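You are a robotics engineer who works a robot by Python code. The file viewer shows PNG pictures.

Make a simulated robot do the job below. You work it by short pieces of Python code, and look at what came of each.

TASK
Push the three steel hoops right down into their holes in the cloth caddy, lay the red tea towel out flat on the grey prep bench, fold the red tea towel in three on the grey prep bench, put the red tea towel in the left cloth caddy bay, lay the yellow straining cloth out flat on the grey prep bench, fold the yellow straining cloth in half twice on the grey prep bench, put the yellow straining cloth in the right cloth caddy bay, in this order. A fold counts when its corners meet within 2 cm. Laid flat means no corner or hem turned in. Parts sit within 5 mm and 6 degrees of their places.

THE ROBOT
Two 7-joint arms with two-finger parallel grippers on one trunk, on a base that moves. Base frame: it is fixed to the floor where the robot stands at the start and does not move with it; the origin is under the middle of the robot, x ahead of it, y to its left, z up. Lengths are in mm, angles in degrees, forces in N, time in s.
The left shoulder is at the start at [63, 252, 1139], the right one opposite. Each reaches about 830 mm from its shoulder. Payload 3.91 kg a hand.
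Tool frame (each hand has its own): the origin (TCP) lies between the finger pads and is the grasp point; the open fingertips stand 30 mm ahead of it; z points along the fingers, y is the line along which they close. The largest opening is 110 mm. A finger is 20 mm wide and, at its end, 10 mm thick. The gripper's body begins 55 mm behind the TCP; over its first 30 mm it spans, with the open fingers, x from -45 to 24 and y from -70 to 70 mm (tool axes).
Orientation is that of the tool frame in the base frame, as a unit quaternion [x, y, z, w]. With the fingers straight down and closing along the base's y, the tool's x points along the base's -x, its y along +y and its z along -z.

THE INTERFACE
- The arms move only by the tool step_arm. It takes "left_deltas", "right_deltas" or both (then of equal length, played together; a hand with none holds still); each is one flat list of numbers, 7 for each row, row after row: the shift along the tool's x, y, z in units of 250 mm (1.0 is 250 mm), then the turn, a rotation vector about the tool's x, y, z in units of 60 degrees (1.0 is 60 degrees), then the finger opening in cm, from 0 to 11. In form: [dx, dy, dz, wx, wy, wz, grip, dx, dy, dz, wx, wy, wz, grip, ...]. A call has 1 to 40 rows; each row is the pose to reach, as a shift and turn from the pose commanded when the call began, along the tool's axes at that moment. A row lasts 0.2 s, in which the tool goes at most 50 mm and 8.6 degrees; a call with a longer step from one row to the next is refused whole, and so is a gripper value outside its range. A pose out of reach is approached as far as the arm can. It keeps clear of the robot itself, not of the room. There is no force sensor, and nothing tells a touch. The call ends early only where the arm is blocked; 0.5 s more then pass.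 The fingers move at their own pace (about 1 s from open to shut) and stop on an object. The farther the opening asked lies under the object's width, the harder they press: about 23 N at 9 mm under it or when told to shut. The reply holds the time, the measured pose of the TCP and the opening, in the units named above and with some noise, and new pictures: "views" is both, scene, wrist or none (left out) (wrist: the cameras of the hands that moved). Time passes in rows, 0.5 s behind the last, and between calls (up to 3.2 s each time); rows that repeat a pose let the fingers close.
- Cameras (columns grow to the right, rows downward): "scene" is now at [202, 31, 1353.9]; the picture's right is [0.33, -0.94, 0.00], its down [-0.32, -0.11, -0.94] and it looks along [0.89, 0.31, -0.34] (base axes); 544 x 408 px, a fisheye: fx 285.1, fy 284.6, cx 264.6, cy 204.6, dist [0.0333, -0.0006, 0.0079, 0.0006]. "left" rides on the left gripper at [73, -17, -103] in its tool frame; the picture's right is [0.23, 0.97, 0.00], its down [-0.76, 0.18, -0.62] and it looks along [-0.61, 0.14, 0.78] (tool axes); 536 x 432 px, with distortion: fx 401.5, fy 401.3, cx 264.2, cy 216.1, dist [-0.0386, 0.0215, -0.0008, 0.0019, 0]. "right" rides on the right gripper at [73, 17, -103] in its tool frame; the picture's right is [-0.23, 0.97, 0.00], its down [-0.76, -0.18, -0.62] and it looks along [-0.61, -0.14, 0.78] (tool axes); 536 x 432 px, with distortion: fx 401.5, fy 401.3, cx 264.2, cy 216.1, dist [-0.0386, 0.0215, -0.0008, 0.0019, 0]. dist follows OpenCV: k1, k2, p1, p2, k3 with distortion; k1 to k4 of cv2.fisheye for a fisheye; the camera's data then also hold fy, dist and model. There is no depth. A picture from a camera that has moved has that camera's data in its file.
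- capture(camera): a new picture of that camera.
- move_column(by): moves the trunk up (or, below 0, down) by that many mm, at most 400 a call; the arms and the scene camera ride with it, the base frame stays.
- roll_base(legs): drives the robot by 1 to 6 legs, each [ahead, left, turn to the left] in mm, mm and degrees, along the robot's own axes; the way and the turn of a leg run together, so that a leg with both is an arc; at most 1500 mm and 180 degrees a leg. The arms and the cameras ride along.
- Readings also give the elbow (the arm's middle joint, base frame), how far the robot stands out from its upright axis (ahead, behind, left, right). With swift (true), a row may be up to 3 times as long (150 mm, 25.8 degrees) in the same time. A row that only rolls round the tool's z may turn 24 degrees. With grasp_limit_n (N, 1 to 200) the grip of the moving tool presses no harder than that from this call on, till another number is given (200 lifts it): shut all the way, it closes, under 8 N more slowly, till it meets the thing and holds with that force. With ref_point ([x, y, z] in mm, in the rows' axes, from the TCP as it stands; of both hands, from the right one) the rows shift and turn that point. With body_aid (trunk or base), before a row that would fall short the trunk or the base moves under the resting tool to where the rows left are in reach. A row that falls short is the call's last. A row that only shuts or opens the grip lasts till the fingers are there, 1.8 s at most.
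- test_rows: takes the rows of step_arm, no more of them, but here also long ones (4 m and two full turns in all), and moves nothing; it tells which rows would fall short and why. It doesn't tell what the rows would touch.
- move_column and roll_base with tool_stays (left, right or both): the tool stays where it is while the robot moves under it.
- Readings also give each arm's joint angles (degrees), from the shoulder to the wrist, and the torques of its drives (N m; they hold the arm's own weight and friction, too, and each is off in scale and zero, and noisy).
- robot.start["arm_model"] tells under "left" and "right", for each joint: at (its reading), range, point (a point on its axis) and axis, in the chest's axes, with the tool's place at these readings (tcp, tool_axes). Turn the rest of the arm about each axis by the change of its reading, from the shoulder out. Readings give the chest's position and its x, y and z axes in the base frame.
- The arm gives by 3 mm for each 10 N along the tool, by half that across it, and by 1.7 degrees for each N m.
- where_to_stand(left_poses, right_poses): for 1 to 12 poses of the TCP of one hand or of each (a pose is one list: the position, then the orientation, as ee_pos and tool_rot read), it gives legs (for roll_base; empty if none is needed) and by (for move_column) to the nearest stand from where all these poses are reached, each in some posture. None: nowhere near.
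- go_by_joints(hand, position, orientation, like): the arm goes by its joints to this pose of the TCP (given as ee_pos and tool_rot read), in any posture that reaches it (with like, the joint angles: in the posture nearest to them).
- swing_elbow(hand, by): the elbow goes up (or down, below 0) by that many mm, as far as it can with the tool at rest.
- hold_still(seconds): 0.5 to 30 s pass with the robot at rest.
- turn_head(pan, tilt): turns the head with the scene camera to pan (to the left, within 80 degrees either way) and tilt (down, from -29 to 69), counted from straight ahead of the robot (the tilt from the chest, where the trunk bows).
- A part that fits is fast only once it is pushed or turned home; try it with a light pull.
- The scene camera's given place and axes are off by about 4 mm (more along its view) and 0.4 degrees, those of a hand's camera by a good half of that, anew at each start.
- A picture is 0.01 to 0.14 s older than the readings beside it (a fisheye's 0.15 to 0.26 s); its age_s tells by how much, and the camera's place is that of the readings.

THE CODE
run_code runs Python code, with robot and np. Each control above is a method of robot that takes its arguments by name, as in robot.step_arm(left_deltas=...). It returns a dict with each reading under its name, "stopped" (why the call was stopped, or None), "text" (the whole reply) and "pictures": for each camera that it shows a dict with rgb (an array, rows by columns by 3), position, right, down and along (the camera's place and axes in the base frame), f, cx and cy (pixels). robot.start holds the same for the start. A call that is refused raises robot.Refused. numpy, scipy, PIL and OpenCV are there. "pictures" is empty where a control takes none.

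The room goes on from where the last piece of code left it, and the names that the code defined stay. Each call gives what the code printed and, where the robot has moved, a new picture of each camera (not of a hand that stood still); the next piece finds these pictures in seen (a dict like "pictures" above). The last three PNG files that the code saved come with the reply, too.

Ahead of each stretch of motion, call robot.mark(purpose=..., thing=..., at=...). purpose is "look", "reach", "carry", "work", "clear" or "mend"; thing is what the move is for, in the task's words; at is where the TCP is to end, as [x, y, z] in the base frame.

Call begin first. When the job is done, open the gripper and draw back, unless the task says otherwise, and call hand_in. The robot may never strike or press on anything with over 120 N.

Request:
begin()

```text
The code runs in /workdir/runs/start0.
t: 0.0
left_ee_pos: [366.1, 452.1, 1134.4]
left_tool_rot: [-0.001, 1.0, 0.001, 0.001]
left_finger_gap: 110.4
left_joint angles: [33.1, 115.6, 8.5, 112.2, 119.5, -93.7, 23.7]
left_joint torques: [10.71, 14.79, 5.86, -2.03, 0.05, 0.08, 0.05]
left_elbow: [75.9, 550.6, 1289.5]
right_ee_pos: [298.9, 5.8, 1225.5]
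right_tool_rot: [0.0, 1.0, 0.001, 0.001]
right_finger_gap: 110.0
right_joint angles: [138.1, 5.9, -59.7, 103.0, -59.0, 114.0, -70.2]
right_joint torques: [15.15, 2.32, 6.3, -3.02, 0.04, 0.02, 0.03]
right_elbow: [369.0, -258.1, 1277.3]
trunk travel left (down, up): [-403.0, 112.0]
robot x, y, heading: [-1.9, 1.1, 0.1]
stands out: [441.0, 290.0, 627.0, 329.0]
chest position: [44.8, 0.3, 1148.3]
chest axes: [[0.8947, 0.0, -0.4467], [0.0, 1.0, 0.0], [0.4467, 0.0, 0.8947]]
head pan, tilt: [19.2, 20.1]
at 0 s; pictures: scene, right, left
```

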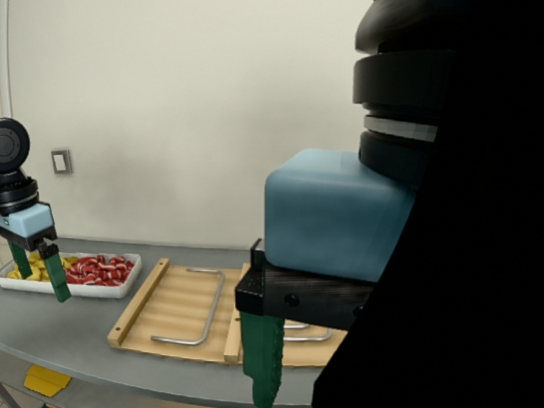

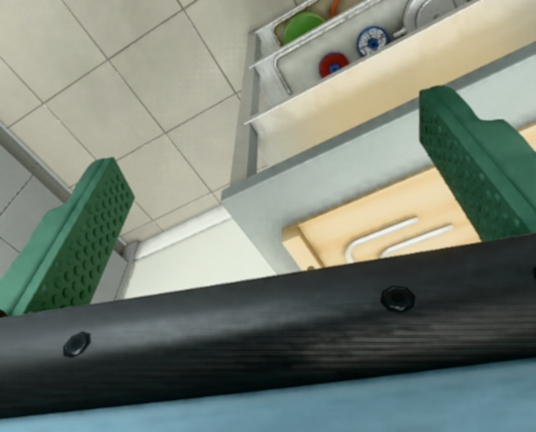

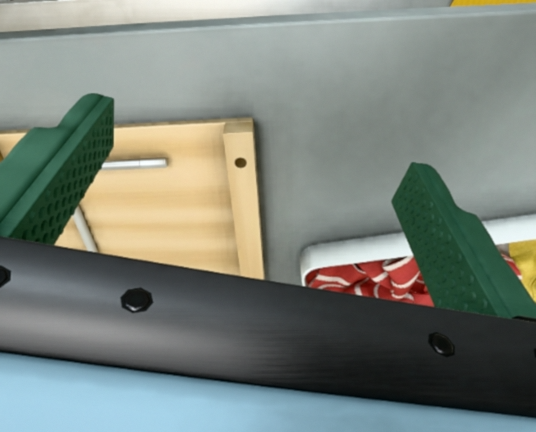

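```python
import numpy as np, cv2, json
from PIL import Image
s=robot.start
for k,v in s.items():
    if k not in('pictures',): print(k, v if k!='text' else '')
for c,p in s['pictures'].items():
    print(c,{k:(v if k!='rgb' else v.shape) for k,v in p.items()})
def big(p,name,sc=2,box=None):
    im=p['rgb'] if isinstance(p,dict) else p
    if box is not None:
        im=im[box[1]:box[3],box[0]:box[2]]
    im=cv2.resize(im,None,fx=sc,fy=sc,interpolation=cv2.INTER_CUBIC)
    Image.fromarray(im).save(name)
big(s['pictures']['scene'],'a.png',2)
print([m for m in dir(robot) if not m.startswith('_')])
```

```text
stopped None
text 
t 0.0
left_ee_pos [366.1, 452.1, 1134.4]
left_tool_rot [-0.001, 1.0, 0.001, 0.001]
left_finger_gap 110.4
left_joint angles [33.1, 115.6, 8.5, 112.2, 119.5, -93.7, 23.7]
left_joint torques [10.71, 14.79, 5.86, -2.03, 0.05, 0.08, 0.05]
left_elbow [75.9, 550.6, 1289.5]
right_ee_pos [298.9, 5.8, 1225.5]
right_tool_rot [0.0, 1.0, 0.001, 0.001]
right_finger_gap 110.0
right_joint angles [138.1, 5.9, -59.7, 103.0, -59.0, 114.0, -70.2]
right_joint torques [15.15, 2.32, 6.3, -3.02, 0.04, 0.02, 0.03]
right_elbow [369.0, -258.1, 1277.3]
trunk travel left (down, up) [-403.0, 112.0]
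robot x, y, heading [-1.9, 1.1, 0.1]
stands out [441.0, 290.0, 627.0, 329.0]
chest position [44.8, 0.3, 1148.3]
chest axes [[0.8947, 0.0, -0.4467], [0.0, 1.0, 0.0], [0.4467, 0.0, 0.8947]]
head pan, tilt [19.2, 20.1]
arm_model {'left': {'at': [33.13, 115.63, 8.52, 112.2, 119.45, -93.69, 23.72], 'range': [[-66.0, 170.0], [-23.0, 147.0], [-147.0, 147.0], [2.0, 144.0], [-164.0, 164.0], [-115.0, 115.0], [-172.0, 172.0]], 'point': [[20.0, 182.0, 0.0], [20.0, 252.0, 0.0], [-3.6, 342.0, 36.2], [-36.0, 550.1, 140.1], [43.5, 535.1, 203.5], [208.2, 451.6, 301.1], [232.9, 451.6, 251.9]], 'axis': [[0.0, -1.0, 0.0], [0.8374, 0.0, 0.5465], [0.2364, -0.9016, -0.3623], [0.6113, 0.4278, -0.6658], [-0.7886, 0.4, -0.4671], [-0.3584, -0.9162, -0.1793], [-0.4479, 0.0002, 0.8941]], 'slides': [False, False, False, False, False, False, False], 'tcp': [293.3, 451.5, 131.2], 'tool_axes': [[-0.8941, -0.0016, -0.4479], [-0.0013, 1.0, -0.0009], [0.4479, -0.0002, -0.8941]]}, 'right': {'at': [138.15, 5.9, -59.66, 103.04, -59.01, 114.01, -70.17], 'range': [[-66.0, 170.0], [-23.0, 147.0], [-147.0, 147.0], [2.0, 144.0], [-164.0, 164.0], [-115.0, 115.0], [-172.0, 172.0]], 'point': [[20.0, -182.0, 0.0], [20.0, -252.0, 0.0], [86.3, -262.3, 74.0], [231.4, -260.5, 258.7], [203.5, -173.2, 305.2], [107.7, 6.4, 352.3], [132.3, 6.4, 303.1]], 'axis': [[0.0, -1.0, 0.0], [0.7449, 0.0, -0.6672], [0.6637, -0.1028, 0.7409], [-0.6775, -0.5025, 0.5371], [-0.4586, 0.8595, 0.2255], [-0.8418, -0.3389, -0.4202], [0.4467, -0.0002, -0.8947]], 'slides': [False, False, False, False, False, False, False], 'tcp': [192.6, 6.4, 182.4], 'tool_axes': [[-0.8947, 0.0003, -0.4467], [0.0004, 1.0, -0.0001], [0.4467, -0.0002, -0.8947]]}}
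scene {'position': array([ 202. ,   31. , 1353.9]), 'right': array([ 0.3288, -0.9444,  0.    ]), 'down': array([-0.3238, -0.1128, -0.9394]), 'along': array([ 0.8871,  0.3089, -0.3429]), 'f': 285.1, 'cx': 264.6, 'cy': 204.6, 'fy': 284.6, 'dist': array([ 0.0333, -0.0006,  0.0079,  0.0006]), 'model': 'fisheye', 'age_s': 0.188, 'rgb': (408, 544, 3)}
right {'position': array([ 226.5,   23.2, 1327.5]), 'right': array([ 2.275e-01,  9.738e-01, -3.000e-04]), 'down': array([ 0.7614, -0.1777,  0.6235]), 'along': array([ 0.6071, -0.142 , -0.7818]), 'f': 401.5, 'cx': 264.2, 'cy': 216.1, 'fy': 401.3, 'dist': array([-0.0386,  0.0215, -0.0008,  0.0019,  0.    ]), 'model': 'radial', 'age_s': 0.015, 'rgb': (432, 536, 3)}
left {'position': array([ 292.7,  434.9, 1237.4]), 'right': array([-2.286e-01,  9.735e-01,  4.000e-04]), 'down': array([0.7607, 0.1784, 0.6241]), 'along': array([ 0.6075,  0.143 , -0.7814]), 'f': 401.5, 'cx': 264.2, 'cy': 216.1, 'fy': 401.3, 'dist': array([-0.0386,  0.0215, -0.0008,  0.0019,  0.    ]), 'model': 'radial', 'age_s': 0.031, 'rgb': (432, 536, 3)}
['Refused', 'start']
at 0 s; pictures: a.png
```

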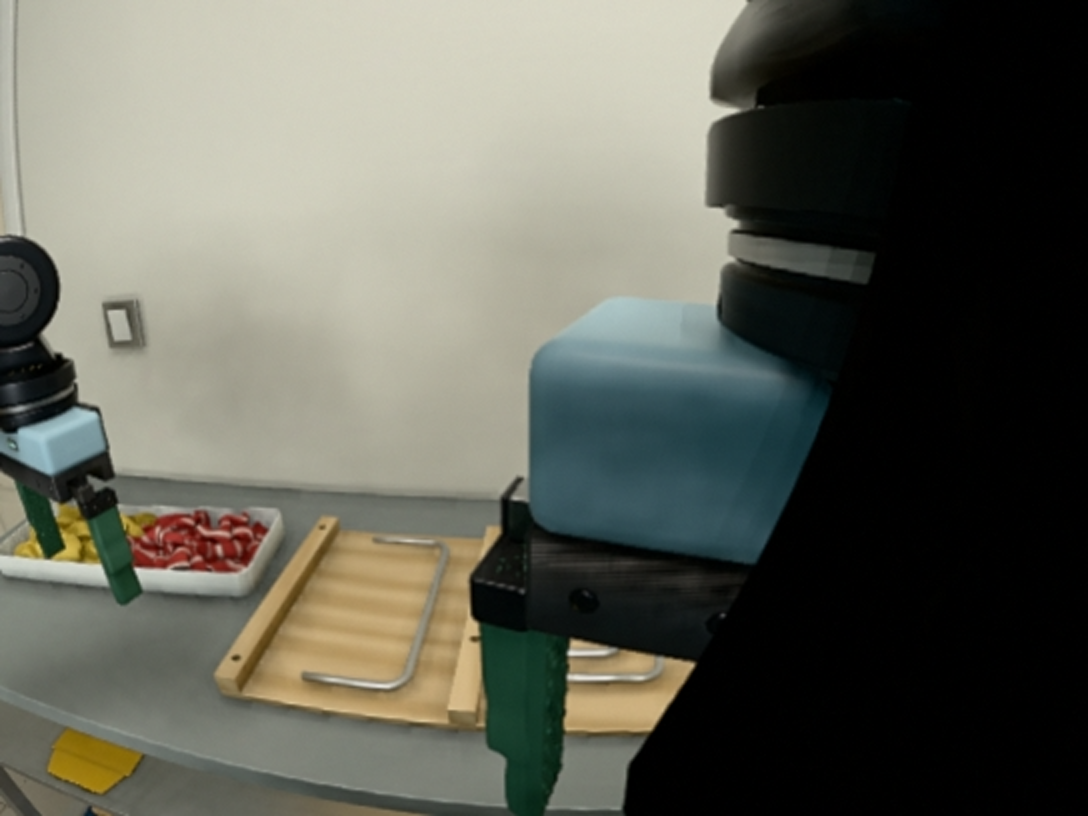

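```python
from scipy.spatial.transform import Rotation as Rot, Slerp
np.set_printoptions(precision=1,suppress=True,linewidth=160)
def Kof(p): return np.array([[p['f'],0,p['cx']],[0,p['fy'],p['cy']],[0,0,1.]])
def Rof(p): return np.array([p['right'],p['down'],p['along']]).T
def ray(p,uv):
    uv=np.array(uv,float).reshape(-1,1,2)
    if p['model']=='fisheye': n=cv2.fisheye.undistortPoints(uv,Kof(p),np.array(p['dist'],float))
    else: n=cv2.undistortPoints(uv,Kof(p),np.array(p['dist'],float))
    n=n.reshape(-1,2); d=np.c_[n,np.ones(len(n))]@Rof(p).T
    d/=np.linalg.norm(d,axis=1)[:,None]
    return d[0] if len(d)==1 else d
def proj(p,X):
    X=np.array(X,float).reshape(-1,3); c=(X-p['position'])@Rof(p)
    if p['model']=='fisheye':
        r=np.hypot(c[:,0],c[:,1]); th=np.arctan2(r,c[:,2]); k=p['dist']
        td=th*(1+k[0]*th**2+k[1]*th**4+k[2]*th**6+k[3]*th**8)
        uv=np.c_[p['f']*td*c[:,0]/np.maximum(r,1e-9)+p['cx'],p['fy']*td*c[:,1]/np.maximum(r,1e-9)+p['cy']]
    else:
        uv=cv2.projectPoints(c.reshape(-1,1,3),np.zeros(3),np.zeros(3),Kof(p),np.array(p['dist'],float))[0].reshape(-1,2)
    return uv[0] if len(uv)==1 else uv
def onz(p,uv,z):
    d=np.atleast_2d(ray(p,uv)); t=(z-p['position'][2])/d[:,2]
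    X=p['position']+d*t[:,None]
    return X[0] if len(X)==1 else X
def tri(obs):
    A=np.zeros((3,3));b=np.zeros(3)
    for p,uv in obs:
        d=ray(p,uv);M=np.eye(3)-np.outer(d,d);A+=M;b+=M@p['position']
    X=np.linalg.solve(A,b)
    return X,[np.round(proj(p,X)-np.array(uv),1) for p,uv in obs]
S0=s['pictures']
print(tri([(S0['scene'],(118,329)),(S0['left'],(240,162))]))
print(tri([(S0['scene'],(152,338)),(S0['left'],(166,162))]))
for uv in [(0,345),(100,380),(200,402),(300,406)]:
    print(onz(S0['scene'],uv,850))
for uv in [(0,31),(268,17),(500,6)]:
    print(onz(S0['left'],uv,850))
for uv in [(222,192),(400,100),(290,275)]:
    print(onz(S0['right'],uv,850))
big(S0['left'],'a.png');big(S0['right'],'b.png')
```

```text
(array([477.6, 456.5, 926.7]), [array([ 0.2, -0.4]), array([ 0.3, -1.2])])
(array([506.6, 388.9, 905.7]), [array([ 0.1, -0.3]), array([ 0.2, -0.8])])
[291.5 779.3 850. ]
[382.9 457.7 850. ]
[440.2 242.7 850. ]
[497.4  64.4 850. ]
[438.4 220.6 850. ]
[372.5 457.1 850. ]
[316.7 653.2 850. ]
[ 539.7 -113.1  850. ]
[456.1 142.4 850. ]
[734.  -49.8 850. ]
at 0 s; pictures: a.png, b.png
```

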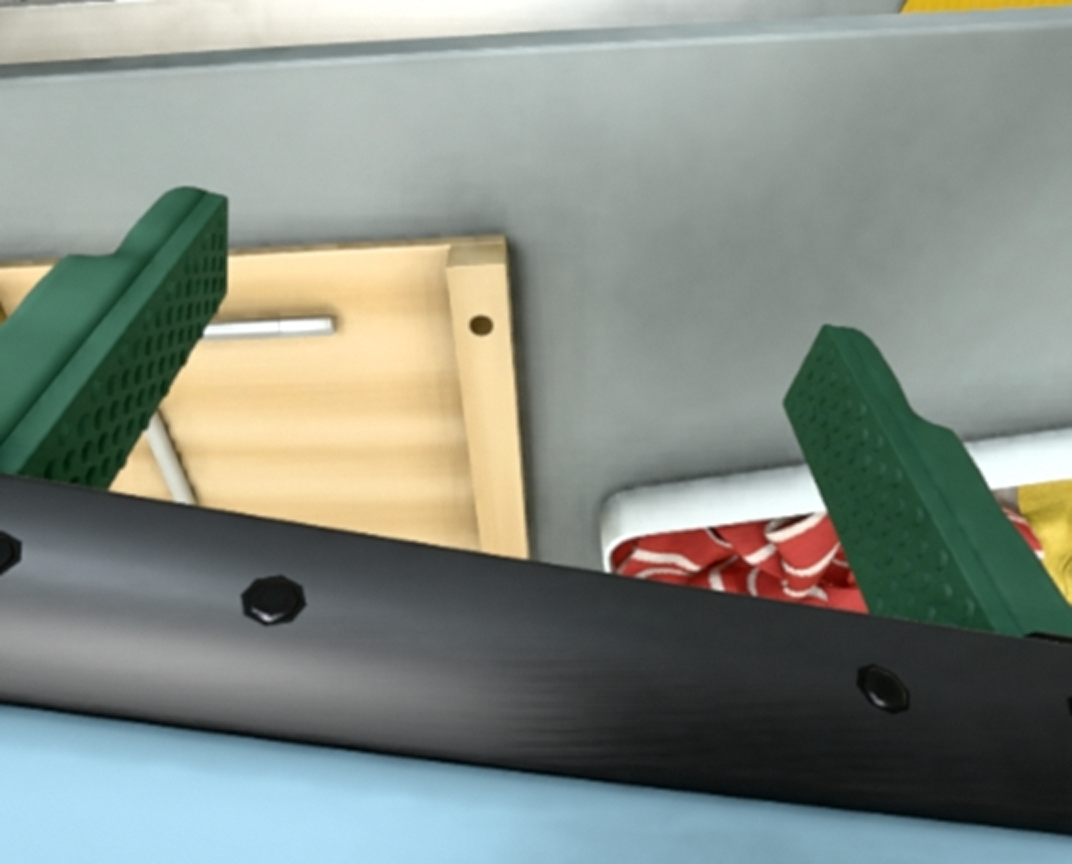

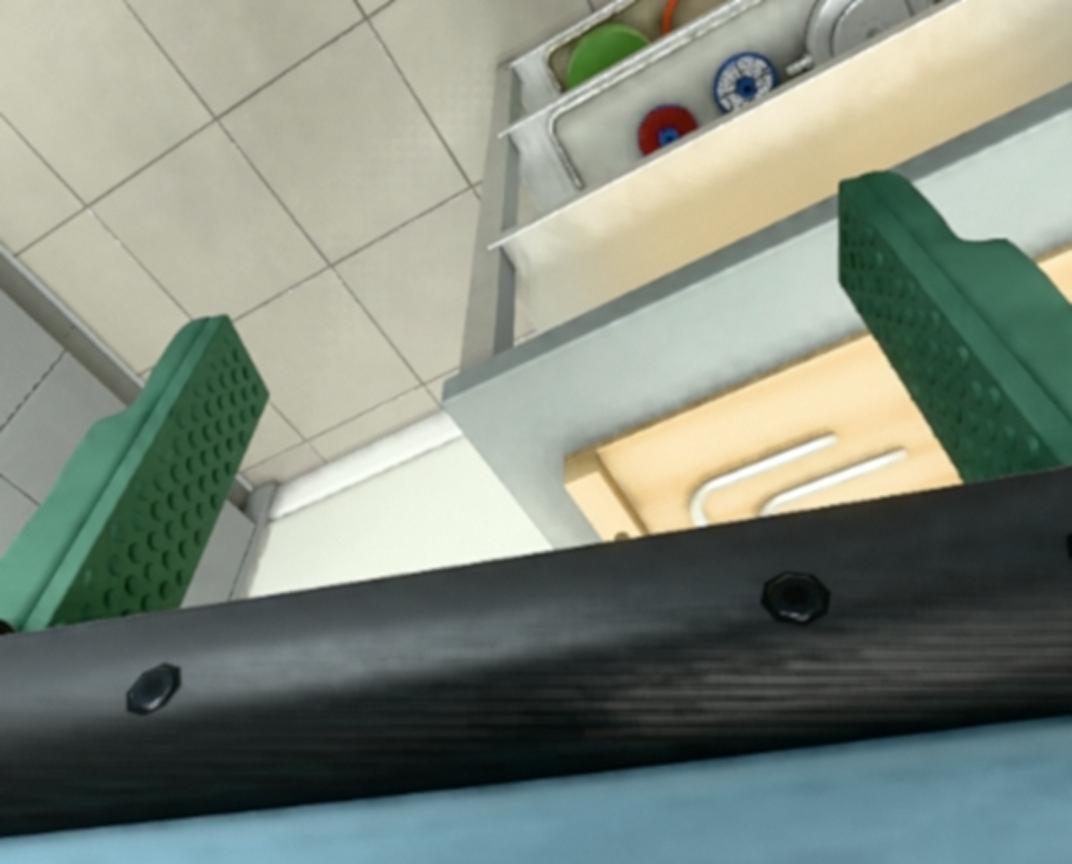

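```python
ST={}
CMD={}
def upd(r):
    for k,v in r.items():
        if k not in('pictures','text'): ST[k]=v
    return r
upd(s)
def meas(h): return np.array(ST[h+'_ee_pos'],float),Rot.from_quat(ST[h+'_tool_rot'])
def sync(h,g=None):
    p,R=meas(h); CMD[h]=[p,R,(CMD[h][2] if (g is None and h in CMD) else g)]
sync('left',110);sync('right',110)
def show(r=None):
    for h in('left','right'):
        p,R=meas(h)
        print(h,p,'z',np.round(R.as_matrix()[:,2],3).tolist(),'y',np.round(R.as_matrix()[:,1],3).tolist(),'gap',ST[h+'_finger_gap'],'err',p-CMD[h][0],'rerr %.1f'%np.degrees((R*CMD[h][1].inv()).magnitude()))
        print('   q',ST[h+'_joint angles'],'tq',ST[h+'_joint torques'],'elb',ST[h+'_elbow'])
    print('t',ST['t'],'stopped',ST['stopped'],'base',ST['robot x, y, heading'],'chest',ST['chest position'],'trunk',ST['trunk travel left (down, up)'],'out',ST['stands out'])
def frame(z,y):
    z=np.array(z,float);z/=np.linalg.norm(z);y=np.array(y,float);y-=z*(y@z);y/=np.linalg.norm(y)
    return Rot.from_matrix(np.array([np.cross(y,z),y,z]).T)
DOWN=frame([0,0,-1],[0,1,0])
def RZ(a): return Rot.from_euler('z',a,degrees=True)
def rows_of(h,poses):
    p0,R0,_=CMD[h]; out=[]
    for p,R,g in poses:
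        d=R0.inv().apply(np.array(p)-p0)/250; w=np.degrees((R0.inv()*R).as_rotvec())/60
        out+=list(d)+list(w)+[float(np.clip(g/10,0,11))]
    return [float(x) for x in out]
def path(h,wps,v=40,w=7.5,n=None,start=None,ease=True,smooth=0):
    """wps: list of (p,R,g), None = keep. returns list of poses"""
    P=[start if start is not None else tuple(CMD[h])]
    for p,R,g in wps:
        P.append((np.array(p,float) if p is not None else P[-1][0],R if R is not None else P[-1][1],g if g is not None else P[-1][2]))
    L=[max(np.linalg.norm(b[0]-a[0])/v,np.degrees((a[1].inv()*b[1]).magnitude())/w,1e-3) for a,b in zip(P,P[1:])]
    T=np.r_[0,np.cumsum(L)]
    def at(t):
        t=min(max(t,0),T[-1]); i=min(np.searchsorted(T,t,side='right')-1,len(L)-1); u=(t-T[i])/L[i]; a,b=P[i],P[i+1]
        return (a[0]+(b[0]-a[0])*u, a[1]*Rot.from_rotvec((a[1].inv()*b[1]).as_rotvec()*u), a[2]+(b[2]-a[2])*u)
    if n is None: n=int(np.ceil(T[-1]))+(1 if ease and T[-1]>1.5 else 0)
    n=max(n,1)
    wts=np.ones(n)
    if ease and n>=3: wts[0]=wts[-1]=0.5
    ts=np.cumsum(wts)/wts.sum()*T[-1]
    out=[at(t) for t in ts]
    for _ in range(smooth):
        ps=[P[0][0]]+[o[0] for o in out]
        out=[((ps[i]+2*ps[i+1]+ps[i+2])/4,o[1],o[2]) if i<len(out)-1 else o for i,o in enumerate(out)]
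    return out
def play(left=None,right=None,views='none',**kw):
    n=max(len(left or []),len(right or [])); r=None
    D={h:(list(x)+[x[-1]]*(n-len(x))) for h,x in(('left',left),('right',right)) if x}
    for i in range(0,n,40):
        a={h+'_deltas':rows_of(h,x[i:i+40]) for h,x in D.items()}
        r=upd(robot.step_arm(views=views if i+40>=n else 'none',**a,**kw))
        for h,x in D.items(): CMD[h]=list(x[i:i+40][-1])
        if r['stopped']:
            print('STOPPED',r['stopped'])
            for h in D: sync(h)
            break
    return r
def test(left=None,right=None):
    a={h+'_deltas':rows_of(h,x[:40]) for h,x in(('left',left),('right',right)) if x}
    r=robot.test_rows(**a); return r['text']
def go(h,wps,views='none',kw={},**k):
    return play(**{h:path(h,wps,**k)},views=views,**kw)
def cap(c): return robot.capture(camera=c)['pictures'][c]
pp=path('right',[([340,-230,1170],RZ(16)*DOWN,None)])
print(test(right=pp))
robot.mark(purpose='look',thing='cloth caddy and steel hoops',at=[340,-230,1170])
r=play(right=pp)
r=upd(robot.turn_head(pan=22,tilt=45))
show()
A1=r['pictures']['scene'];print({k:v for k,v in A1.items() if k!='rgb'})
big(A1,'a.png',2)
```

```text
right hand would fall short: row 1, 2, 3, 4, 5, 6, 7, 8 (row 1: the arm would meet the robot's body; short by 3.0 mm and 0.0 degrees; another posture of the arm reaches the last pose; with body_aid the robot looks for a place from which the rows are in reach)
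left [ 366.1  452.2 1134.4] z [0.002, 0.002, -1.0] y [-0.002, 1.0, 0.002] gap 110.4 err [0.  0.1 0. ] rerr 0.0
   q [33.2, 115.7, 8.5, 112.2, 119.5, -93.7, 23.7] tq [11.3, 15.28, 5.88, -1.97, 0.01, 0.06, 0.03] elb [75.9, 550.6, 1289.5]
right [ 302.2   -9.9 1223.4] z [0.002, -0.002, -1.0] y [-0.018, 1.0, -0.002] gap 110.0 err [-37.8 220.1  53.4] rerr 15.0
   q [139.7, 10.0, -62.0, 105.3, -57.1, 111.9, -73.3] tq [15.09, 2.21, 6.43, -3.09, 0.03, 0.0, 0.04] elb [365.7, -284.0, 1282.4]
t 1.9 stopped None base [-1.9, 1.1, 0.1] chest [44.9, 0.3, 1147.9] trunk [-403.0, 112.0] out [437.0, 290.0, 627.0, 350.0]
{'position': array([ 201.8,   31.2, 1350.8]), 'right': array([ 0.3, -0.9,  0. ]), 'down': array([-0.3, -0.1, -0.9]), 'along': array([ 0.9,  0.3, -0.4]), 'f': 285.1, 'cx': 264.6, 'cy': 204.6, 'fy': 284.6, 'dist': array([ 0., -0.,  0.,  0.]), 'model': 'fisheye', 'age_s': 0.191}
at 2 s; pictures: scene, right, a.png
```

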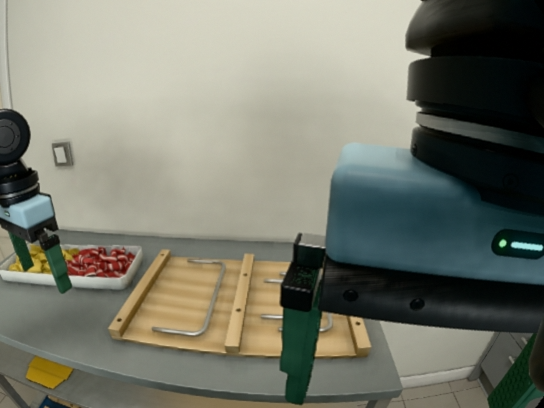

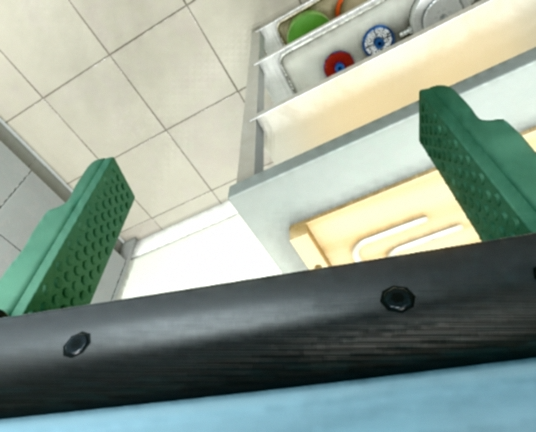

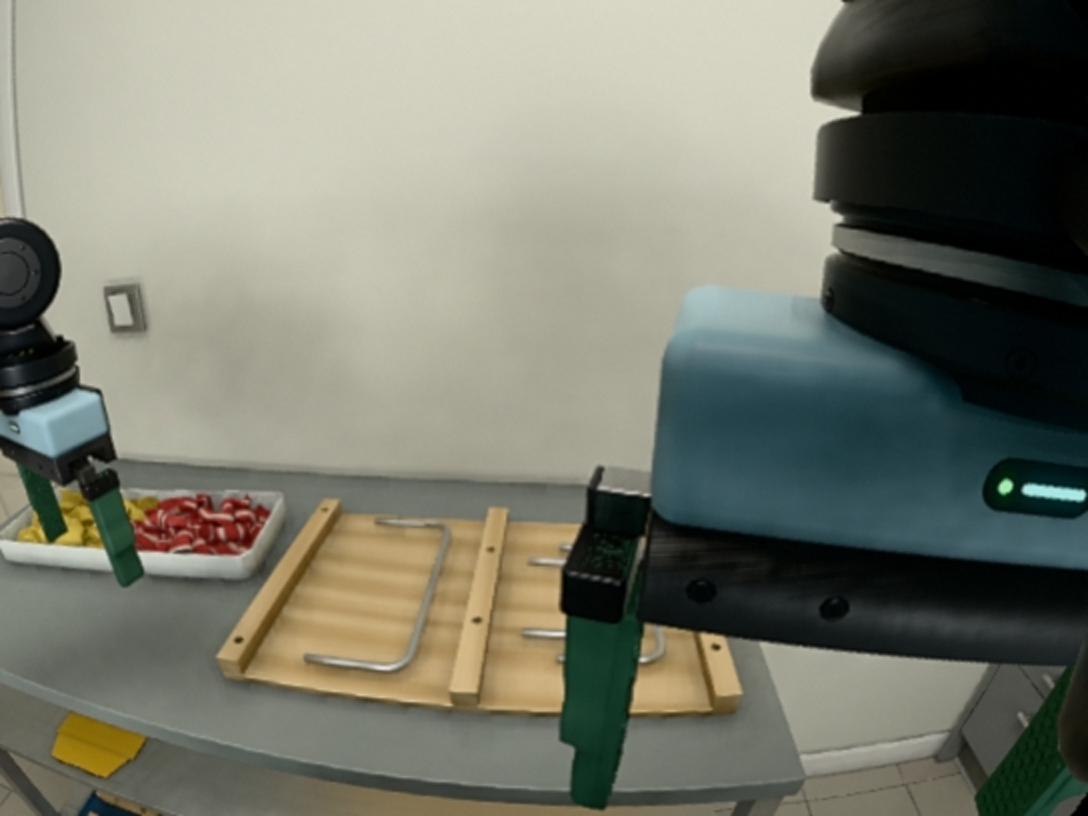

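```python
print(r['text'])
sync('right')
for wps in ([([370,-40,1190],None,None),([370,-230,1170],RZ(16)*DOWN,None)],
            [([400,-60,1180],None,None),([400,-230,1150],RZ(16)*DOWN,None)],
            [([340,-20,1170],None,None),([380,-230,1130],RZ(16)*DOWN,None)],
            [([420,-230,1130],RZ(16)*DOWN,None)]):
    print(test(right=path('right',wps)))
```

```text
t: 1.9
left_ee_pos: [366.1, 452.2, 1134.4]
left_tool_rot: [-0.001, 1.0, 0.001, 0.001]
left_finger_gap: 110.4
left_joint angles: [33.2, 115.7, 8.5, 112.2, 119.5, -93.7, 23.7]
left_joint torques: [11.3, 15.28, 5.88, -1.97, 0.01, 0.06, 0.03]
left_elbow: [75.9, 550.6, 1289.5]
right_ee_pos: [302.2, -9.9, 1223.4]
right_tool_rot: [-0.009, 1.0, -0.001, 0.001]
right_finger_gap: 110.0
right_joint angles: [139.7, 10.0, -62.0, 105.3, -57.1, 111.9, -73.3]
right_joint torques: [15.09, 2.21, 6.43, -3.09, 0.03, 0.0, 0.04]
right_elbow: [365.7, -284.0, 1282.4]
trunk travel left (down, up): [-403.0, 112.0]
robot x, y, heading: [-1.9, 1.1, 0.1]
stands out: [437.0, 290.0, 627.0, 350.0]
chest position: [44.9, 0.3, 1147.9]
chest axes: [[0.8944, 0.0, -0.4473], [0.0, 1.0, 0.0], [0.4473, 0.0, 0.8944]]
head pan, tilt: [19.4, 21.7]
cut short: leg 1
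every row is in reach
every row is in reach
every row is in reach
every row is in reach
at 2 s; pictures: scene
```

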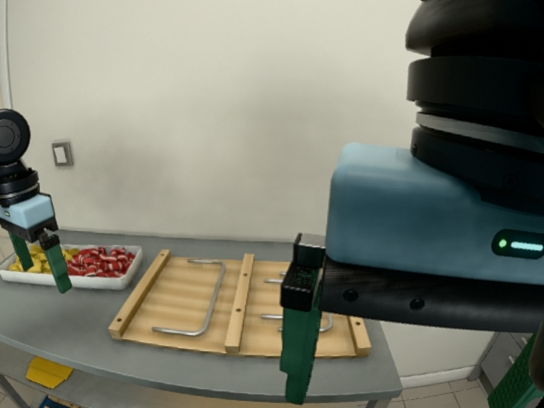

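```python
KNOWN=('t:','left_','right_','trunk travel','robot x','stands out','chest ','head pan')
def extra(r): return [l for l in r['text'].split('\n') if l.strip() and not l.startswith(KNOWN)]
class Short(Exception): pass
def play(left=None,right=None,views='none',check=True,**kw):
    n=max(len(left or []),len(right or [])); r=None
    D={h:(list(x)+[x[-1]]*(n-len(x))) for h,x in(('left',left),('right',right)) if x}
    for i in range(0,n,40):
        a={h+'_deltas':rows_of(h,x[i:i+40]) for h,x in D.items()}
        if check:
            t=robot.test_rows(**a)['text']
            if 'fall short' in t: raise Short(t)
        r=upd(robot.step_arm(views=views if i+40>=n else 'none',**a,**kw))
        for h,x in D.items(): CMD[h]=list(x[i:i+40][-1])
        ex=extra(r)
        if ex: print('NOTE',ex)
        if r['stopped'] or any('short' in e for e in ex):
            print('STOPPED',r['stopped'])
            for h in D: sync(h)
            raise Short(str(r['stopped'])+str(ex))
    return r
robot.mark(purpose='look',thing='cloth caddy and steel hoops',at=[420,-230,1130])
r=go('right',[([420,-230,1130],RZ(16)*DOWN,None)])
r=upd(robot.turn_head(pan=22,tilt=45));print(extra(r))
show()
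A1=cap('scene');print({k:v for k,v in A1.items() if k!='rgb'})
big(A1,'a.png',2)
```

```text
NOTE ["right joints allow a turn about the tool's z of: [310.0, -40.0]"]
[]
left [ 366.1  452.1 1134.4] z [0.002, 0.002, -1.0] y [-0.002, 1.0, 0.002] gap 110.4 err [0. 0. 0.] rerr 0.0
   q [32.7, 115.5, 8.3, 112.4, 119.2, -93.4, 23.8] tq [10.73, 15.14, 5.98, -1.93, 0.06, 0.08, 0.04] elb [75.6, 551.9, 1291.4]
right [ 423.3 -227.6 1126. ] z [-0.006, -0.003, -1.0] y [-0.273, 0.962, -0.001] gap 110.0 err [ 3.3  2.4 -4. ] rerr 0.4
   q [137.4, 50.1, -84.4, 113.8, -68.1, 104.2, -128.9] tq [15.69, -2.09, 6.91, -2.01, 0.07, 0.06, 0.05] elb [280.8, -486.6, 1228.7]
t 5.1 stopped None base [-1.9, 1.1, 0.1] chest [44.3, 0.2, 1151.8] trunk [-403.0, 112.0] out [471.0, 289.0, 628.0, 555.0]
{'position': array([ 188.1,   30.7, 1317.9]), 'right': array([ 0.4, -0.9,  0. ]), 'down': array([-0.7, -0.3, -0.7]), 'along': array([ 0.7,  0.3, -0.7]), 'f': 285.1, 'cx': 264.6, 'cy': 204.6, 'fy': 284.6, 'dist': array([ 0., -0.,  0.,  0.]), 'model': 'fisheye', 'age_s': 0.184}
at 5 s; pictures: scene, right, a.png
```

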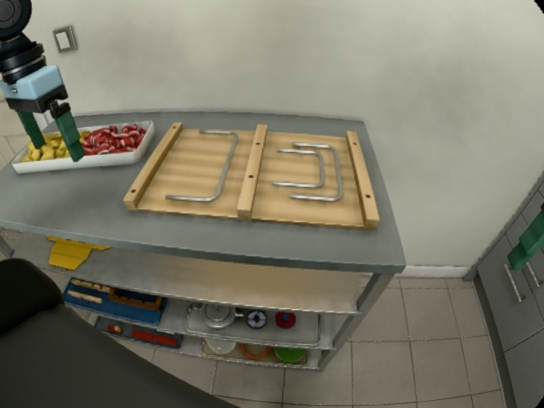

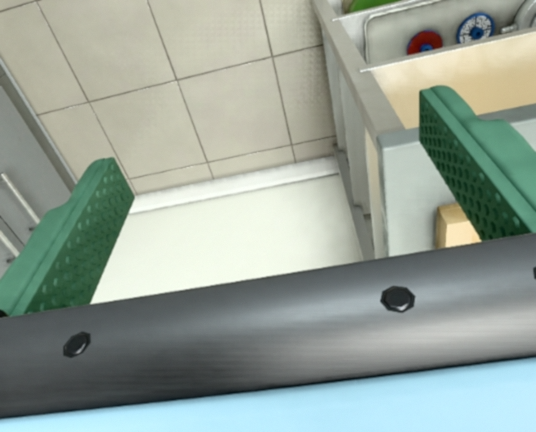

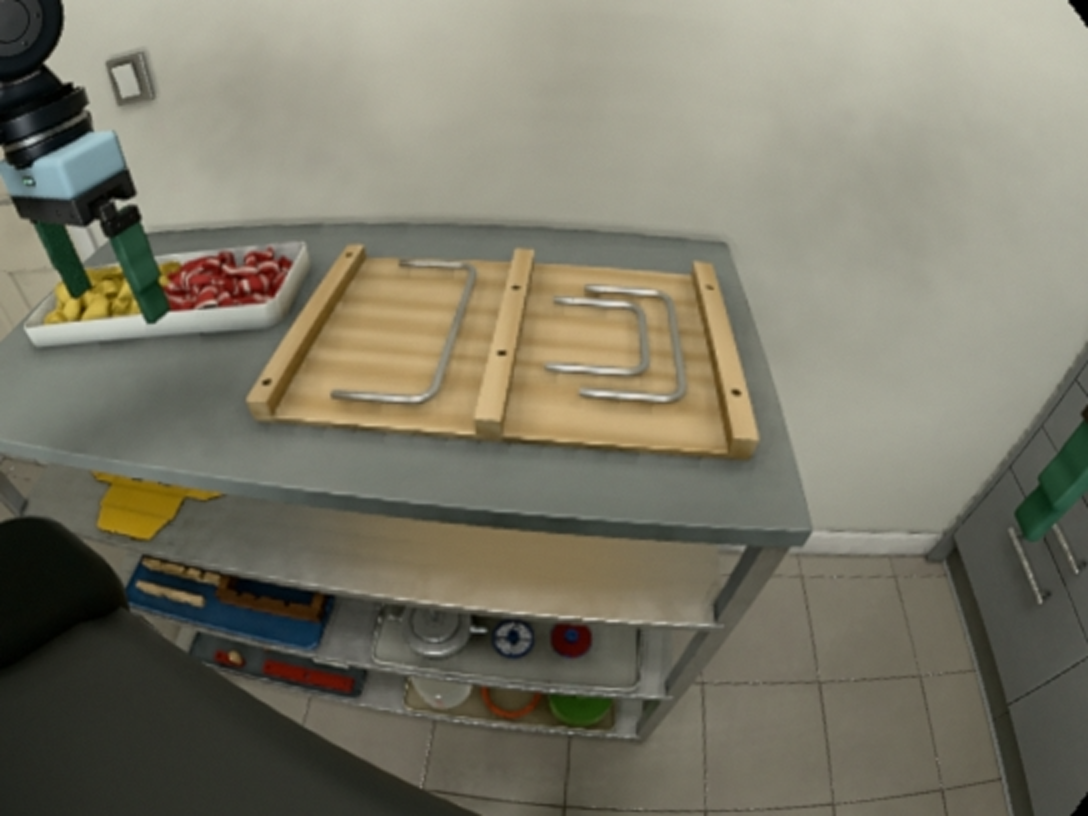

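```python
sync('right')
big(A1,'b.png',4,(110,105,400,245))
robot.mark(purpose='look',thing='grey prep bench',at=list(map(float,CMD['right'][0])))
r=upd(robot.turn_head(pan=60,tilt=42));print(extra(r))
A2=cap('scene')
big(A2,'a.png',2)
```

```text
[]
at 7 s; pictures: scene, b.png, a.png
```

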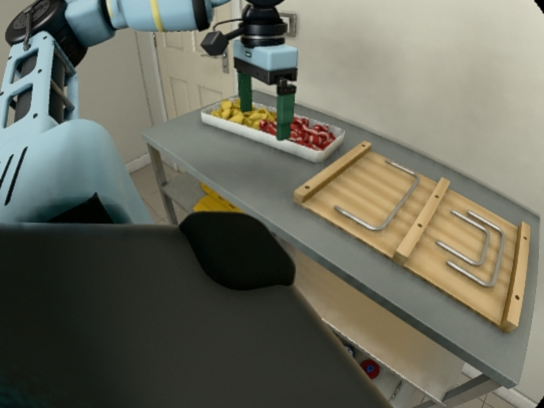

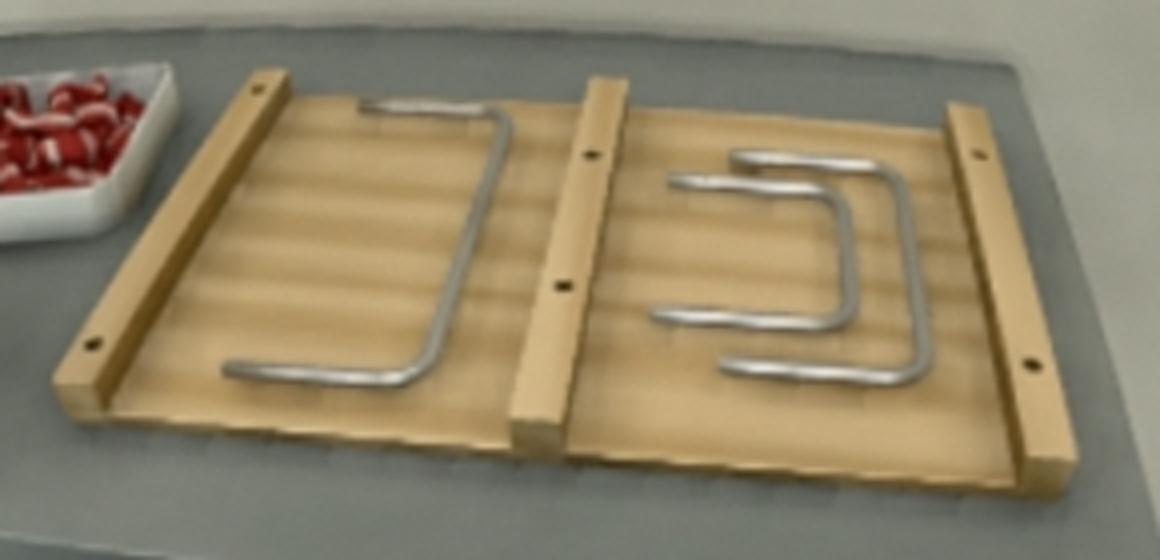

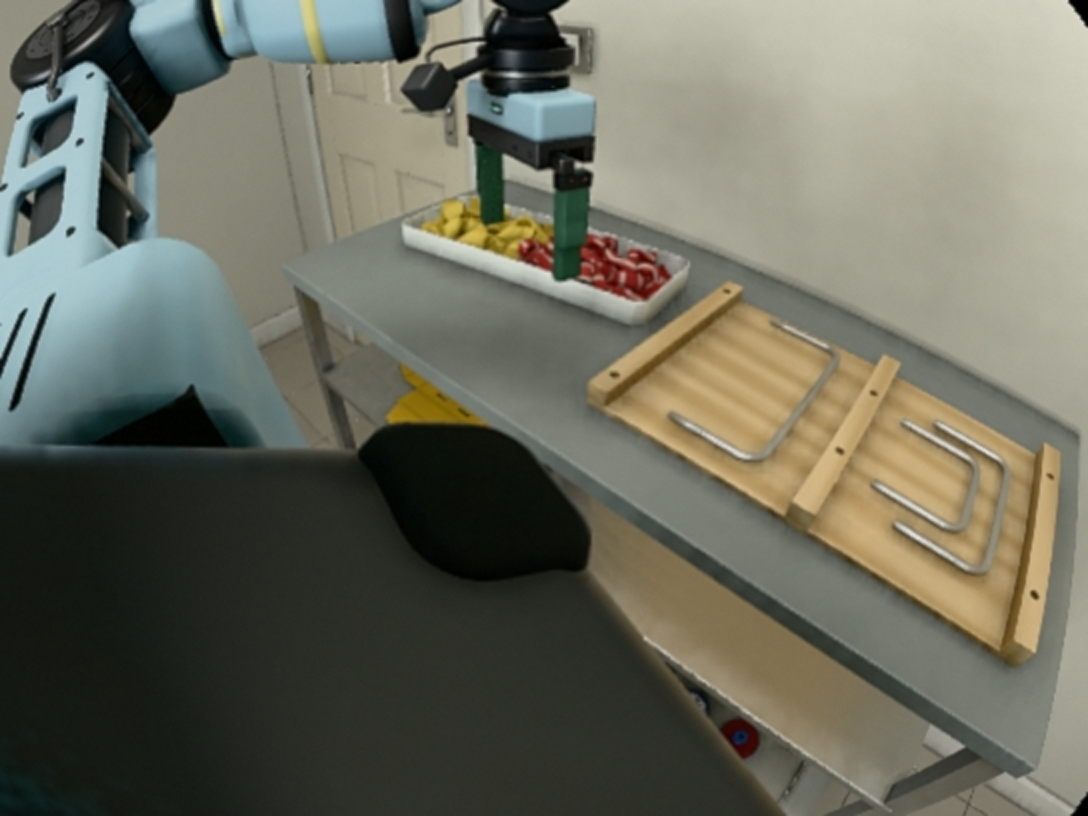

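```python
np.set_printoptions(precision=2,suppress=True,linewidth=160)
def capavg(c,n=4):
    ps=[cap(c) for _ in range(n)]; p=dict(ps[-1])
    p['rgb']=np.mean([q['rgb'].astype(float) for q in ps],0).round().astype(np.uint8)
    for k in('position','right','down','along'): p[k]=np.mean([q[k] for q in ps],0)
    return p
for nm,uv1,uv2 in [('hLn',(133.3,191),(306,187)),('hLf',(174.5,127.5),(364,145.5)),('hMn',(251,176.3),(420,225.3)),('hMf',(257.8,143.8),(437.5,196.5)),('hRn',(368,196),(517,297.5)),('hRf',(354.8,143.8),(524.8,238))]:
    print(nm,onz(A1,uv1,927),onz(A2,uv2,927))
print('bench',onz(A1,[(405,265),(363,121),(200,252),(0,221)],892),onz(A2,[(141,133),(250,91),(517,384),(539,216)],892))
print('tray',onz(A2,[(201,110),(320,153),(345,131)],935))
```

```text
hLn [483.66 459.76 927.  ] [484.18 459.87 927.  ]
hLf [746.79 535.06 927.  ] [750.44 533.38 927.  ]
hMn [621.61 237.18 927.  ] [623.95 235.65 927.  ]
hMf [746.94 274.38 927.  ] [751.86 271.13 927.  ]
hRn [656.32 -13.49 927.  ] [657.63 -14.52 927.  ]
hRf [849.81  42.69 927.  ] [851.35  42.08 927.  ]
bench [[ 533.7  -114.57  892.  ]
 [1067.64   36.06  892.  ]
 [ 424.32  254.83  892.  ]
 [ 262.97  822.13  892.  ]] [[ 205.65 1032.13  892.  ]
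 [ 716.63 1180.08  892.  ]
 [ 535.44 -116.14  892.  ]
 [1074.41   37.63  892.  ]]
tray [[424.56 988.5  935.  ]
 [596.36 550.35 935.  ]
 [749.6  616.27 935.  ]]
at 7 s; pictures: none, as the robot has not moved
```

```python
TH=16.0
RB=RZ(TH)
def B2W(p): return RB.apply(np.array(p,float))
def W2B(p): return RB.inv().apply(np.array(p,float))
def top(p,z,u0,u1,v0,v1,sc=1.0,grid=50,name=None):
    # image: up = +u, left = +v
    us=u1-(np.arange(int((u1-u0)*sc))+.5)/sc; vs=v1-(np.arange(int((v1-v0)*sc))+.5)/sc
    U,V=np.meshgrid(us,vs,indexing='ij'); X=B2W(np.c_[U.ravel(),V.ravel(),np.full(U.size,z)])
    uv=proj(p,X); c=(X-p['position'])@Rof(p)
    if p['model']!='fisheye': uv[(c[:,2]<=1)|(np.hypot(c[:,0],c[:,1])>1.3*c[:,2])]=-10
    uv=uv.reshape(U.shape+(2,)).astype(np.float32)
    im=cv2.remap(p['rgb'],uv[...,0],uv[...,1],cv2.INTER_CUBIC)
    if grid:
        o=im.copy()
        for u in np.arange(np.ceil(u0/grid)*grid,u1,grid):
            y=int(round((u1-u)*sc-.5));cv2.line(o,(0,y),(im.shape[1],y),(0,255,255),1)
        for v in np.arange(np.ceil(v0/grid)*grid,v1,grid):
            x=int(round((v1-v)*sc-.5));cv2.line(o,(x,0),(x,im.shape[0]),(0,255,255),1)
        im=cv2.addWeighted(im,.78,o,.22,0)
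        for u in np.arange(np.ceil(u0/grid)*grid,u1,grid):
            y=int((u1-u)*sc);cv2.putText(im,'%d'%u,(2,y-2),0,.4,(0,0,255),1,cv2.LINE_AA)
        for v in np.arange(np.ceil(v0/grid)*grid,v1,grid):
            x=int((v1-v)*sc);cv2.putText(im,'%d'%v,(x+2,12),0,.4,(0,0,255),1,cv2.LINE_AA)
    if name: Image.fromarray(im).save(name)
    return im
A2=capavg('scene')
top(A2,892,430,1100,-300,1000,1.0,name='a.png');
big(A2,'b.png',5,(185,80,365,175))
```

```text
at 7 s; pictures: a.png, b.png
```

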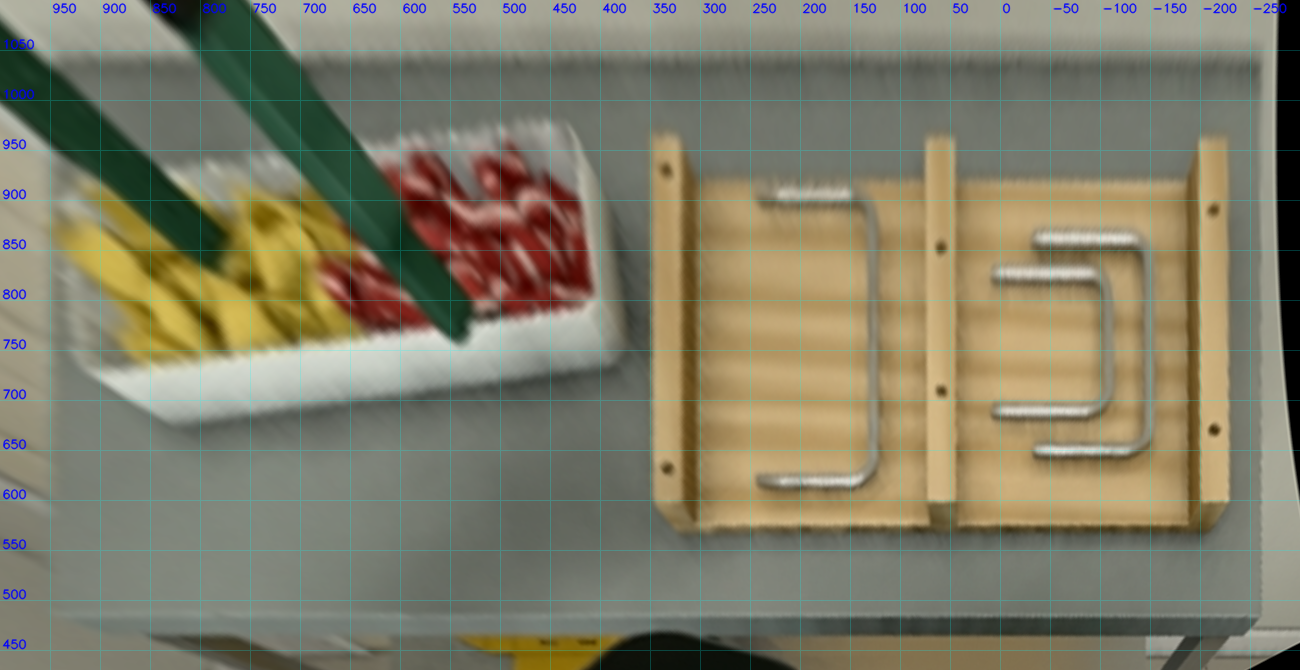

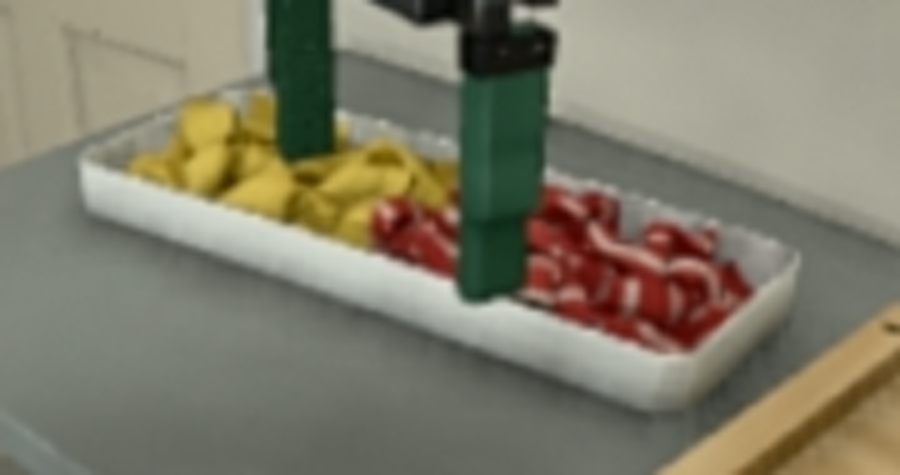

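```python
print('floor',W2B(onz(A1,[(465,279),(500,390),(270,407),(320,369),(245,407)],0)))
print('z300',onz(A1,[(270,407),(330,407),(400,407)],300))
for nm,uv in dict(Ltip_n=(166,197.5),Ltip_f=(200,131.5),Lbar1=(221,180),Lbar2=(234,146),Stip_n=(273,183.5),Stip_f=(277,150),Sbar=(322,168),Mtip_n=(290,196.5),Mtip_f=(293,144.5),Mbar=(339,172)).items():
    print(nm,W2B(onz(A1,uv,905)))
AM=s['arm_model']
def chest(st=None):
    st=st or ST
    return np.array(st['chest position'],float),np.array(st['chest axes'],float).T
def fk(h,q,ch=None,full=False):
    m=AM[h]; R=np.eye(3); t=np.zeros(3); pts=[];axs=[]
    for i in range(7):
        a=np.array(m['axis'][i]);a/=np.linalg.norm(a);p=np.array(m['point'][i])
        pts.append(R@p+t);axs.append(R@a)
        Ri=Rot.from_rotvec(a*np.radians(q[i]-m['at'][i])).as_matrix()
        t=t+R@(p-Ri@p);R=R@Ri
    c,C=ch or chest()
    tcp=c+C@(R@np.array(m['tcp'])+t); Rt=C@R@np.array(m['tool_axes']).T
    if full: return tcp,Rt,np.array(pts)@C.T+c,np.array(axs)@C.T
    return tcp,Rt
for h in('left','right'):
    t,Rt,pts,ax=fk(h,ST[h+'_joint angles'],full=True);print(h,t,meas(h)[0],np.degrees((Rot.from_matrix(Rt)*meas(h)[1].inv()).magnitude()));print(pts)
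def jac(h,q,ch=None):
    t,Rt,pts,ax=fk(h,q,ch,True)
    return np.r_[np.cross(ax,t-pts).T/1000,ax.T]
from scipy.optimize import least_squares
def ik(h,p,R,q0,ch=None,wq=0.02):
    rg=np.array(AM[h]['range']);q0=np.clip(q0,rg[:,0]+1,rg[:,1]-1)
    def f(q):
        t,Rt=fk(h,q,ch); return np.r_[t-p,3*np.degrees((Rot.from_matrix(Rt)*R.inv()).as_rotvec()),wq*(q-q0)]
    r=least_squares(f,q0,bounds=(rg[:,0],rg[:,1])); return r.x,np.linalg.norm(r.fun[:6])
def pose7(pB,RBt): return [float(x) for x in B2W(pB)]+[float(x) for x in (RB*RBt).as_quat()]
HL=frame([0,-1,0],[0,0,-1]); HRa=frame([0,1,0],[0,0,-1])
print(robot.where_to_stand(left_poses=[pose7([729,122,932],DOWN),pose7([729,338,1020],HL)],right_poses=[pose7([729,-100,932],DOWN),pose7([729,26,1020],HRa),pose7([729,-224,1020],HRa)])['text'])
```

```text
floor [[  998.79 -1147.82     0.  ]
 [  323.51 -1186.37     0.  ]
 [  307.12   -32.8      0.  ]
 [  494.2   -239.2      0.  ]
 [  295.19    71.6      0.  ]]
z300 [[ 277.82   48.02  300.  ]
 [ 342.38 -138.19  300.  ]
 [ 402.85 -378.31  300.  ]]
Ltip_n [600.94 237.25 905.  ]
Ltip_f [881.4  238.31 905.  ]
Lbar1 [669.92 127.25 905.  ]
Lbar2 [811.35 123.72 905.  ]
Stip_n [669.46   8.96 905.  ]
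Stip_f [803.36   9.53 905.  ]
Sbar [ 739.81 -103.63  905.  ]
Mtip_n [631.17 -30.35 905.  ]
Mtip_f [834.73 -30.97 905.  ]
Mbar [ 729.46 -144.35  905.  ]
left [ 365.73  451.73 1135.27] [ 366.1  452.1 1134.4] 0.16844427667268494
[[  62.23  182.2  1142.95]
 [  62.23  252.2  1142.95]
 [  57.44  342.3  1185.69]
 [  75.27  550.68 1292.5 ]
 [ 174.87  535.55 1312.94]
 [ 365.79  451.76 1325.3 ]
 [ 365.82  451.78 1270.25]]
right [ 421.72 -227.12 1126.55] [ 423.3 -227.6 1126. ] 0.2462071249666935
[[  62.23 -181.8  1142.95]
 [  62.23 -251.8  1142.95]
 [ 121.95 -328.45 1166.12]
 [ 281.54 -488.02 1231.23]
 [ 343.19 -413.45 1265.87]
 [ 422.09 -226.73 1316.49]
 [ 422.   -226.86 1261.48]]
legs: [[150.0, 75.0, 0.0], [0.0, 0.0, 15.0]]
by: -200.0
at 7 s; pictures: scene
```

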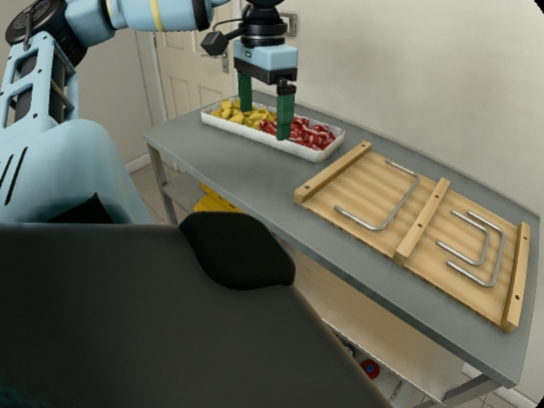

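```python
def chest_at(u,v,hd=16,dz=0,dx=0):
    c=B2W([u,v,0])+RZ(hd).apply([45+dx,0,1150+dz]); C=RZ(hd).as_matrix()@np.array([[0.8947,0,-0.4467],[0,1,0],[0.4467,0,0.8947]]).T
    return c,C
def sim(h,poses,q0,ch,wq=0.05,verbose=True):
    q=np.array(q0,float);worst=0
    for i,(p,R,g) in enumerate(poses):
        q,e=ik(h,p,R,q,ch,wq);worst=max(worst,e)
        if verbose and (i%verbose==0 or i==len(poses)-1): print('  ',i,W2B(p).round(0),q.round(0),'e %.1f'%e,'elb',W2B(fk(h,q,ch,True)[2][3]).round(0))
    return q,worst
ch=chest_at(150,55)
def PB(p,R,g=None): return (B2W(p) if p is not None else None,RB*R if R is not None else None,g)
st=(B2W([150+366,55+452,1134]),RB*DOWN,110)
pl=path('left',[PB([729,124,1000],DOWN),PB([729,124,932],DOWN),PB([729,124,1000],DOWN),PB([729,333,1060],HL),PB([729,333,1010],HL)],start=st)
sim('left',pl,ST['left_joint angles'],ch,verbose=4)
for nm,G,H,mid in(('a',DOWN,HRa,None),):
  for sg in(1,-1):
    st=(B2W([150+420,55-228,1126]),RB*RZ(16)*DOWN,110)
    wp=[PB([729,-104,1000],DOWN),PB([729,-104,932],DOWN),PB([729,-104,1000],DOWN)]
    for k in range(1,7):
        a=k/6; Rk=RZ(sg*180*a)*Rot.from_euler('x',-90*a,degrees=True)*DOWN
        wp.append(PB([729,-104+135*a,1000+60*min(1,2*a)],Rk))
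    print(sg,np.round(Rk.as_matrix().T,2).tolist())
    sim('right',path('right',wp,start=st),ST['right_joint angles'],ch,verbose=4)
```

```text
0 [ 525.  491. 1128.] [ 29. 118.  11. 113. 120. -90.  25.] e 0.0 elb [ 237.  599. 1301.]
   4 [ 597.  361. 1083.] [  1. 138.  28. 112. 128. -70.  37.] e 0.0 elb [ 347.  520. 1360.]
   8 [ 669.  232. 1038.] [-33. 147.  63.  97. 114. -79.  55.] e 0.1 elb [ 474.  466. 1276.]
   12 [729. 124. 974.] [-62. 147.  90.  95.  90. -75.  63.] e 64.8 elb [ 508.  463. 1150.]
   16 [ 729.  144. 1006.] [-58. 147.  90.  91.  98. -76.  58.] e 39.3 elb [ 507.  463. 1168.]
   20 [ 729.  211. 1025.] [-65. 138.  99.  84. 116. -73.  39.] e 0.0 elb [ 481.  507. 1137.]
   24 [ 729.  279. 1044.] [-66. 127.  90.  78. 154. -67.   8.] e 0.0 elb [ 438.  554. 1131.]
   28 [ 729.  333. 1029.] [-66. 124.  86.  72. 164. -72.  -1.] e 53.8 elb [ 422.  567. 1130.]
   29 [ 729.  333. 1010.] [-66. 124.  84.  72. 164. -71.  -3.] e 58.3 elb [ 422.  567. 1129.]
1 [[1.0, -0.0, 0.0], [-0.0, -0.0, -1.0], [0.0, 1.0, -0.0]]
   0 [ 585. -167. 1114.] [ 136.   49.  -85.  112.  -70.  103. -128.] e 0.0 elb [ 439. -428. 1226.]
   4 [ 702. -116. 1022.] [ 126.   33.  -92.   89.  -82.   93. -127.] e 0.0 elb [ 505. -352. 1190.]
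   8 [ 729. -104.  985.] [ 123.   28.  -94.   81.  -84.   90. -128.] e 0.0 elb [ 518. -329. 1173.]
   12 [ 729.  -86. 1016.] [ 128.   23.  -97.   82.  -89.   95. -146.] e 0.0 elb [ 526. -298. 1201.]
   16 [ 729.  -66. 1034.] [ 132.   21. -100.   91. -100.   92. -162.] e 0.0 elb [ 523. -290. 1222.]
   20 [ 729.  -46. 1051.] [ 143.   23. -112.  104. -108.   75. -172.] e 0.1 elb [ 502. -301. 1273.]
   24 [ 729.  -26. 1060.] [ 154.   25. -127.  115. -127.   48. -172.] e 0.0 elb [ 472. -317. 1314.]
   28 [ 729.   -6. 1060.] [ 146.   35. -126.  115. -160.   26. -172.] e 0.0 elb [ 471. -371. 1264.]
   32 [ 729.   14. 1060.] [ 142.   36. -124.  102. -164.   -9. -172.] e 43.6 elb [ 478. -370. 1247.]
   36 [ 729.   31. 1060.] [ 128.   30. -114.   79. -164.  -46. -172.] e 72.6 elb [ 510. -342. 1188.]
-1 [[1.0, 0.0, 0.0], [0.0, -0.0, -1.0], [-0.0, 1.0, -0.0]]
   0 [ 585. -167. 1114.] [ 136.   49.  -85.  112.  -70.  103. -128.] e 0.0 elb [ 439. -428. 1226.]
   4 [ 702. -116. 1022.] [ 126.   33.  -92.   89.  -82.   93. -127.] e 0.0 elb [ 505. -352. 1190.]
   8 [ 729. -104.  985.] [ 123.   28.  -94.   81.  -84.   90. -128.] e 0.0 elb [ 518. -329. 1173.]
   12 [ 729.  -86. 1016.] [ 127.   18.  -97.   71.  -81.  101. -105.] e 0.0 elb [ 533. -273. 1198.]
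   16 [ 729.  -66. 1034.] [ 128.    5. -102.   47.  -73.  115.  -88.] e 0.0 elb [ 542. -196. 1199.]
   20 [ 729.  -46. 1051.] [ 135.   -8. -147.   30.  -21.  115.  -79.] e 19.5 elb [ 531. -136. 1222.]
   24 [ 729.  -26. 1060.] [ 133.   -3. -147.   30.   -0.  115.  -51.] e 33.2 elb [ 538. -163. 1211.]
   28 [ 729.   -6. 1060.] [ 122.    2. -123.   21.    1.  115.  -22.] e 8.5 elb [ 546. -182. 1157.]
   32 [ 729.   14. 1060.] [ 125.   20. -119.   57.   13.   79.  -15.] e 0.0 elb [ 533. -288. 1175.]
   36 [ 729.   31. 1060.] [ 121.   33. -111.   82.   25.   46.  -25.] e 0.0 elb [ 508. -354. 1151.]
at 7 s; pictures: none, as the robot has not moved
```

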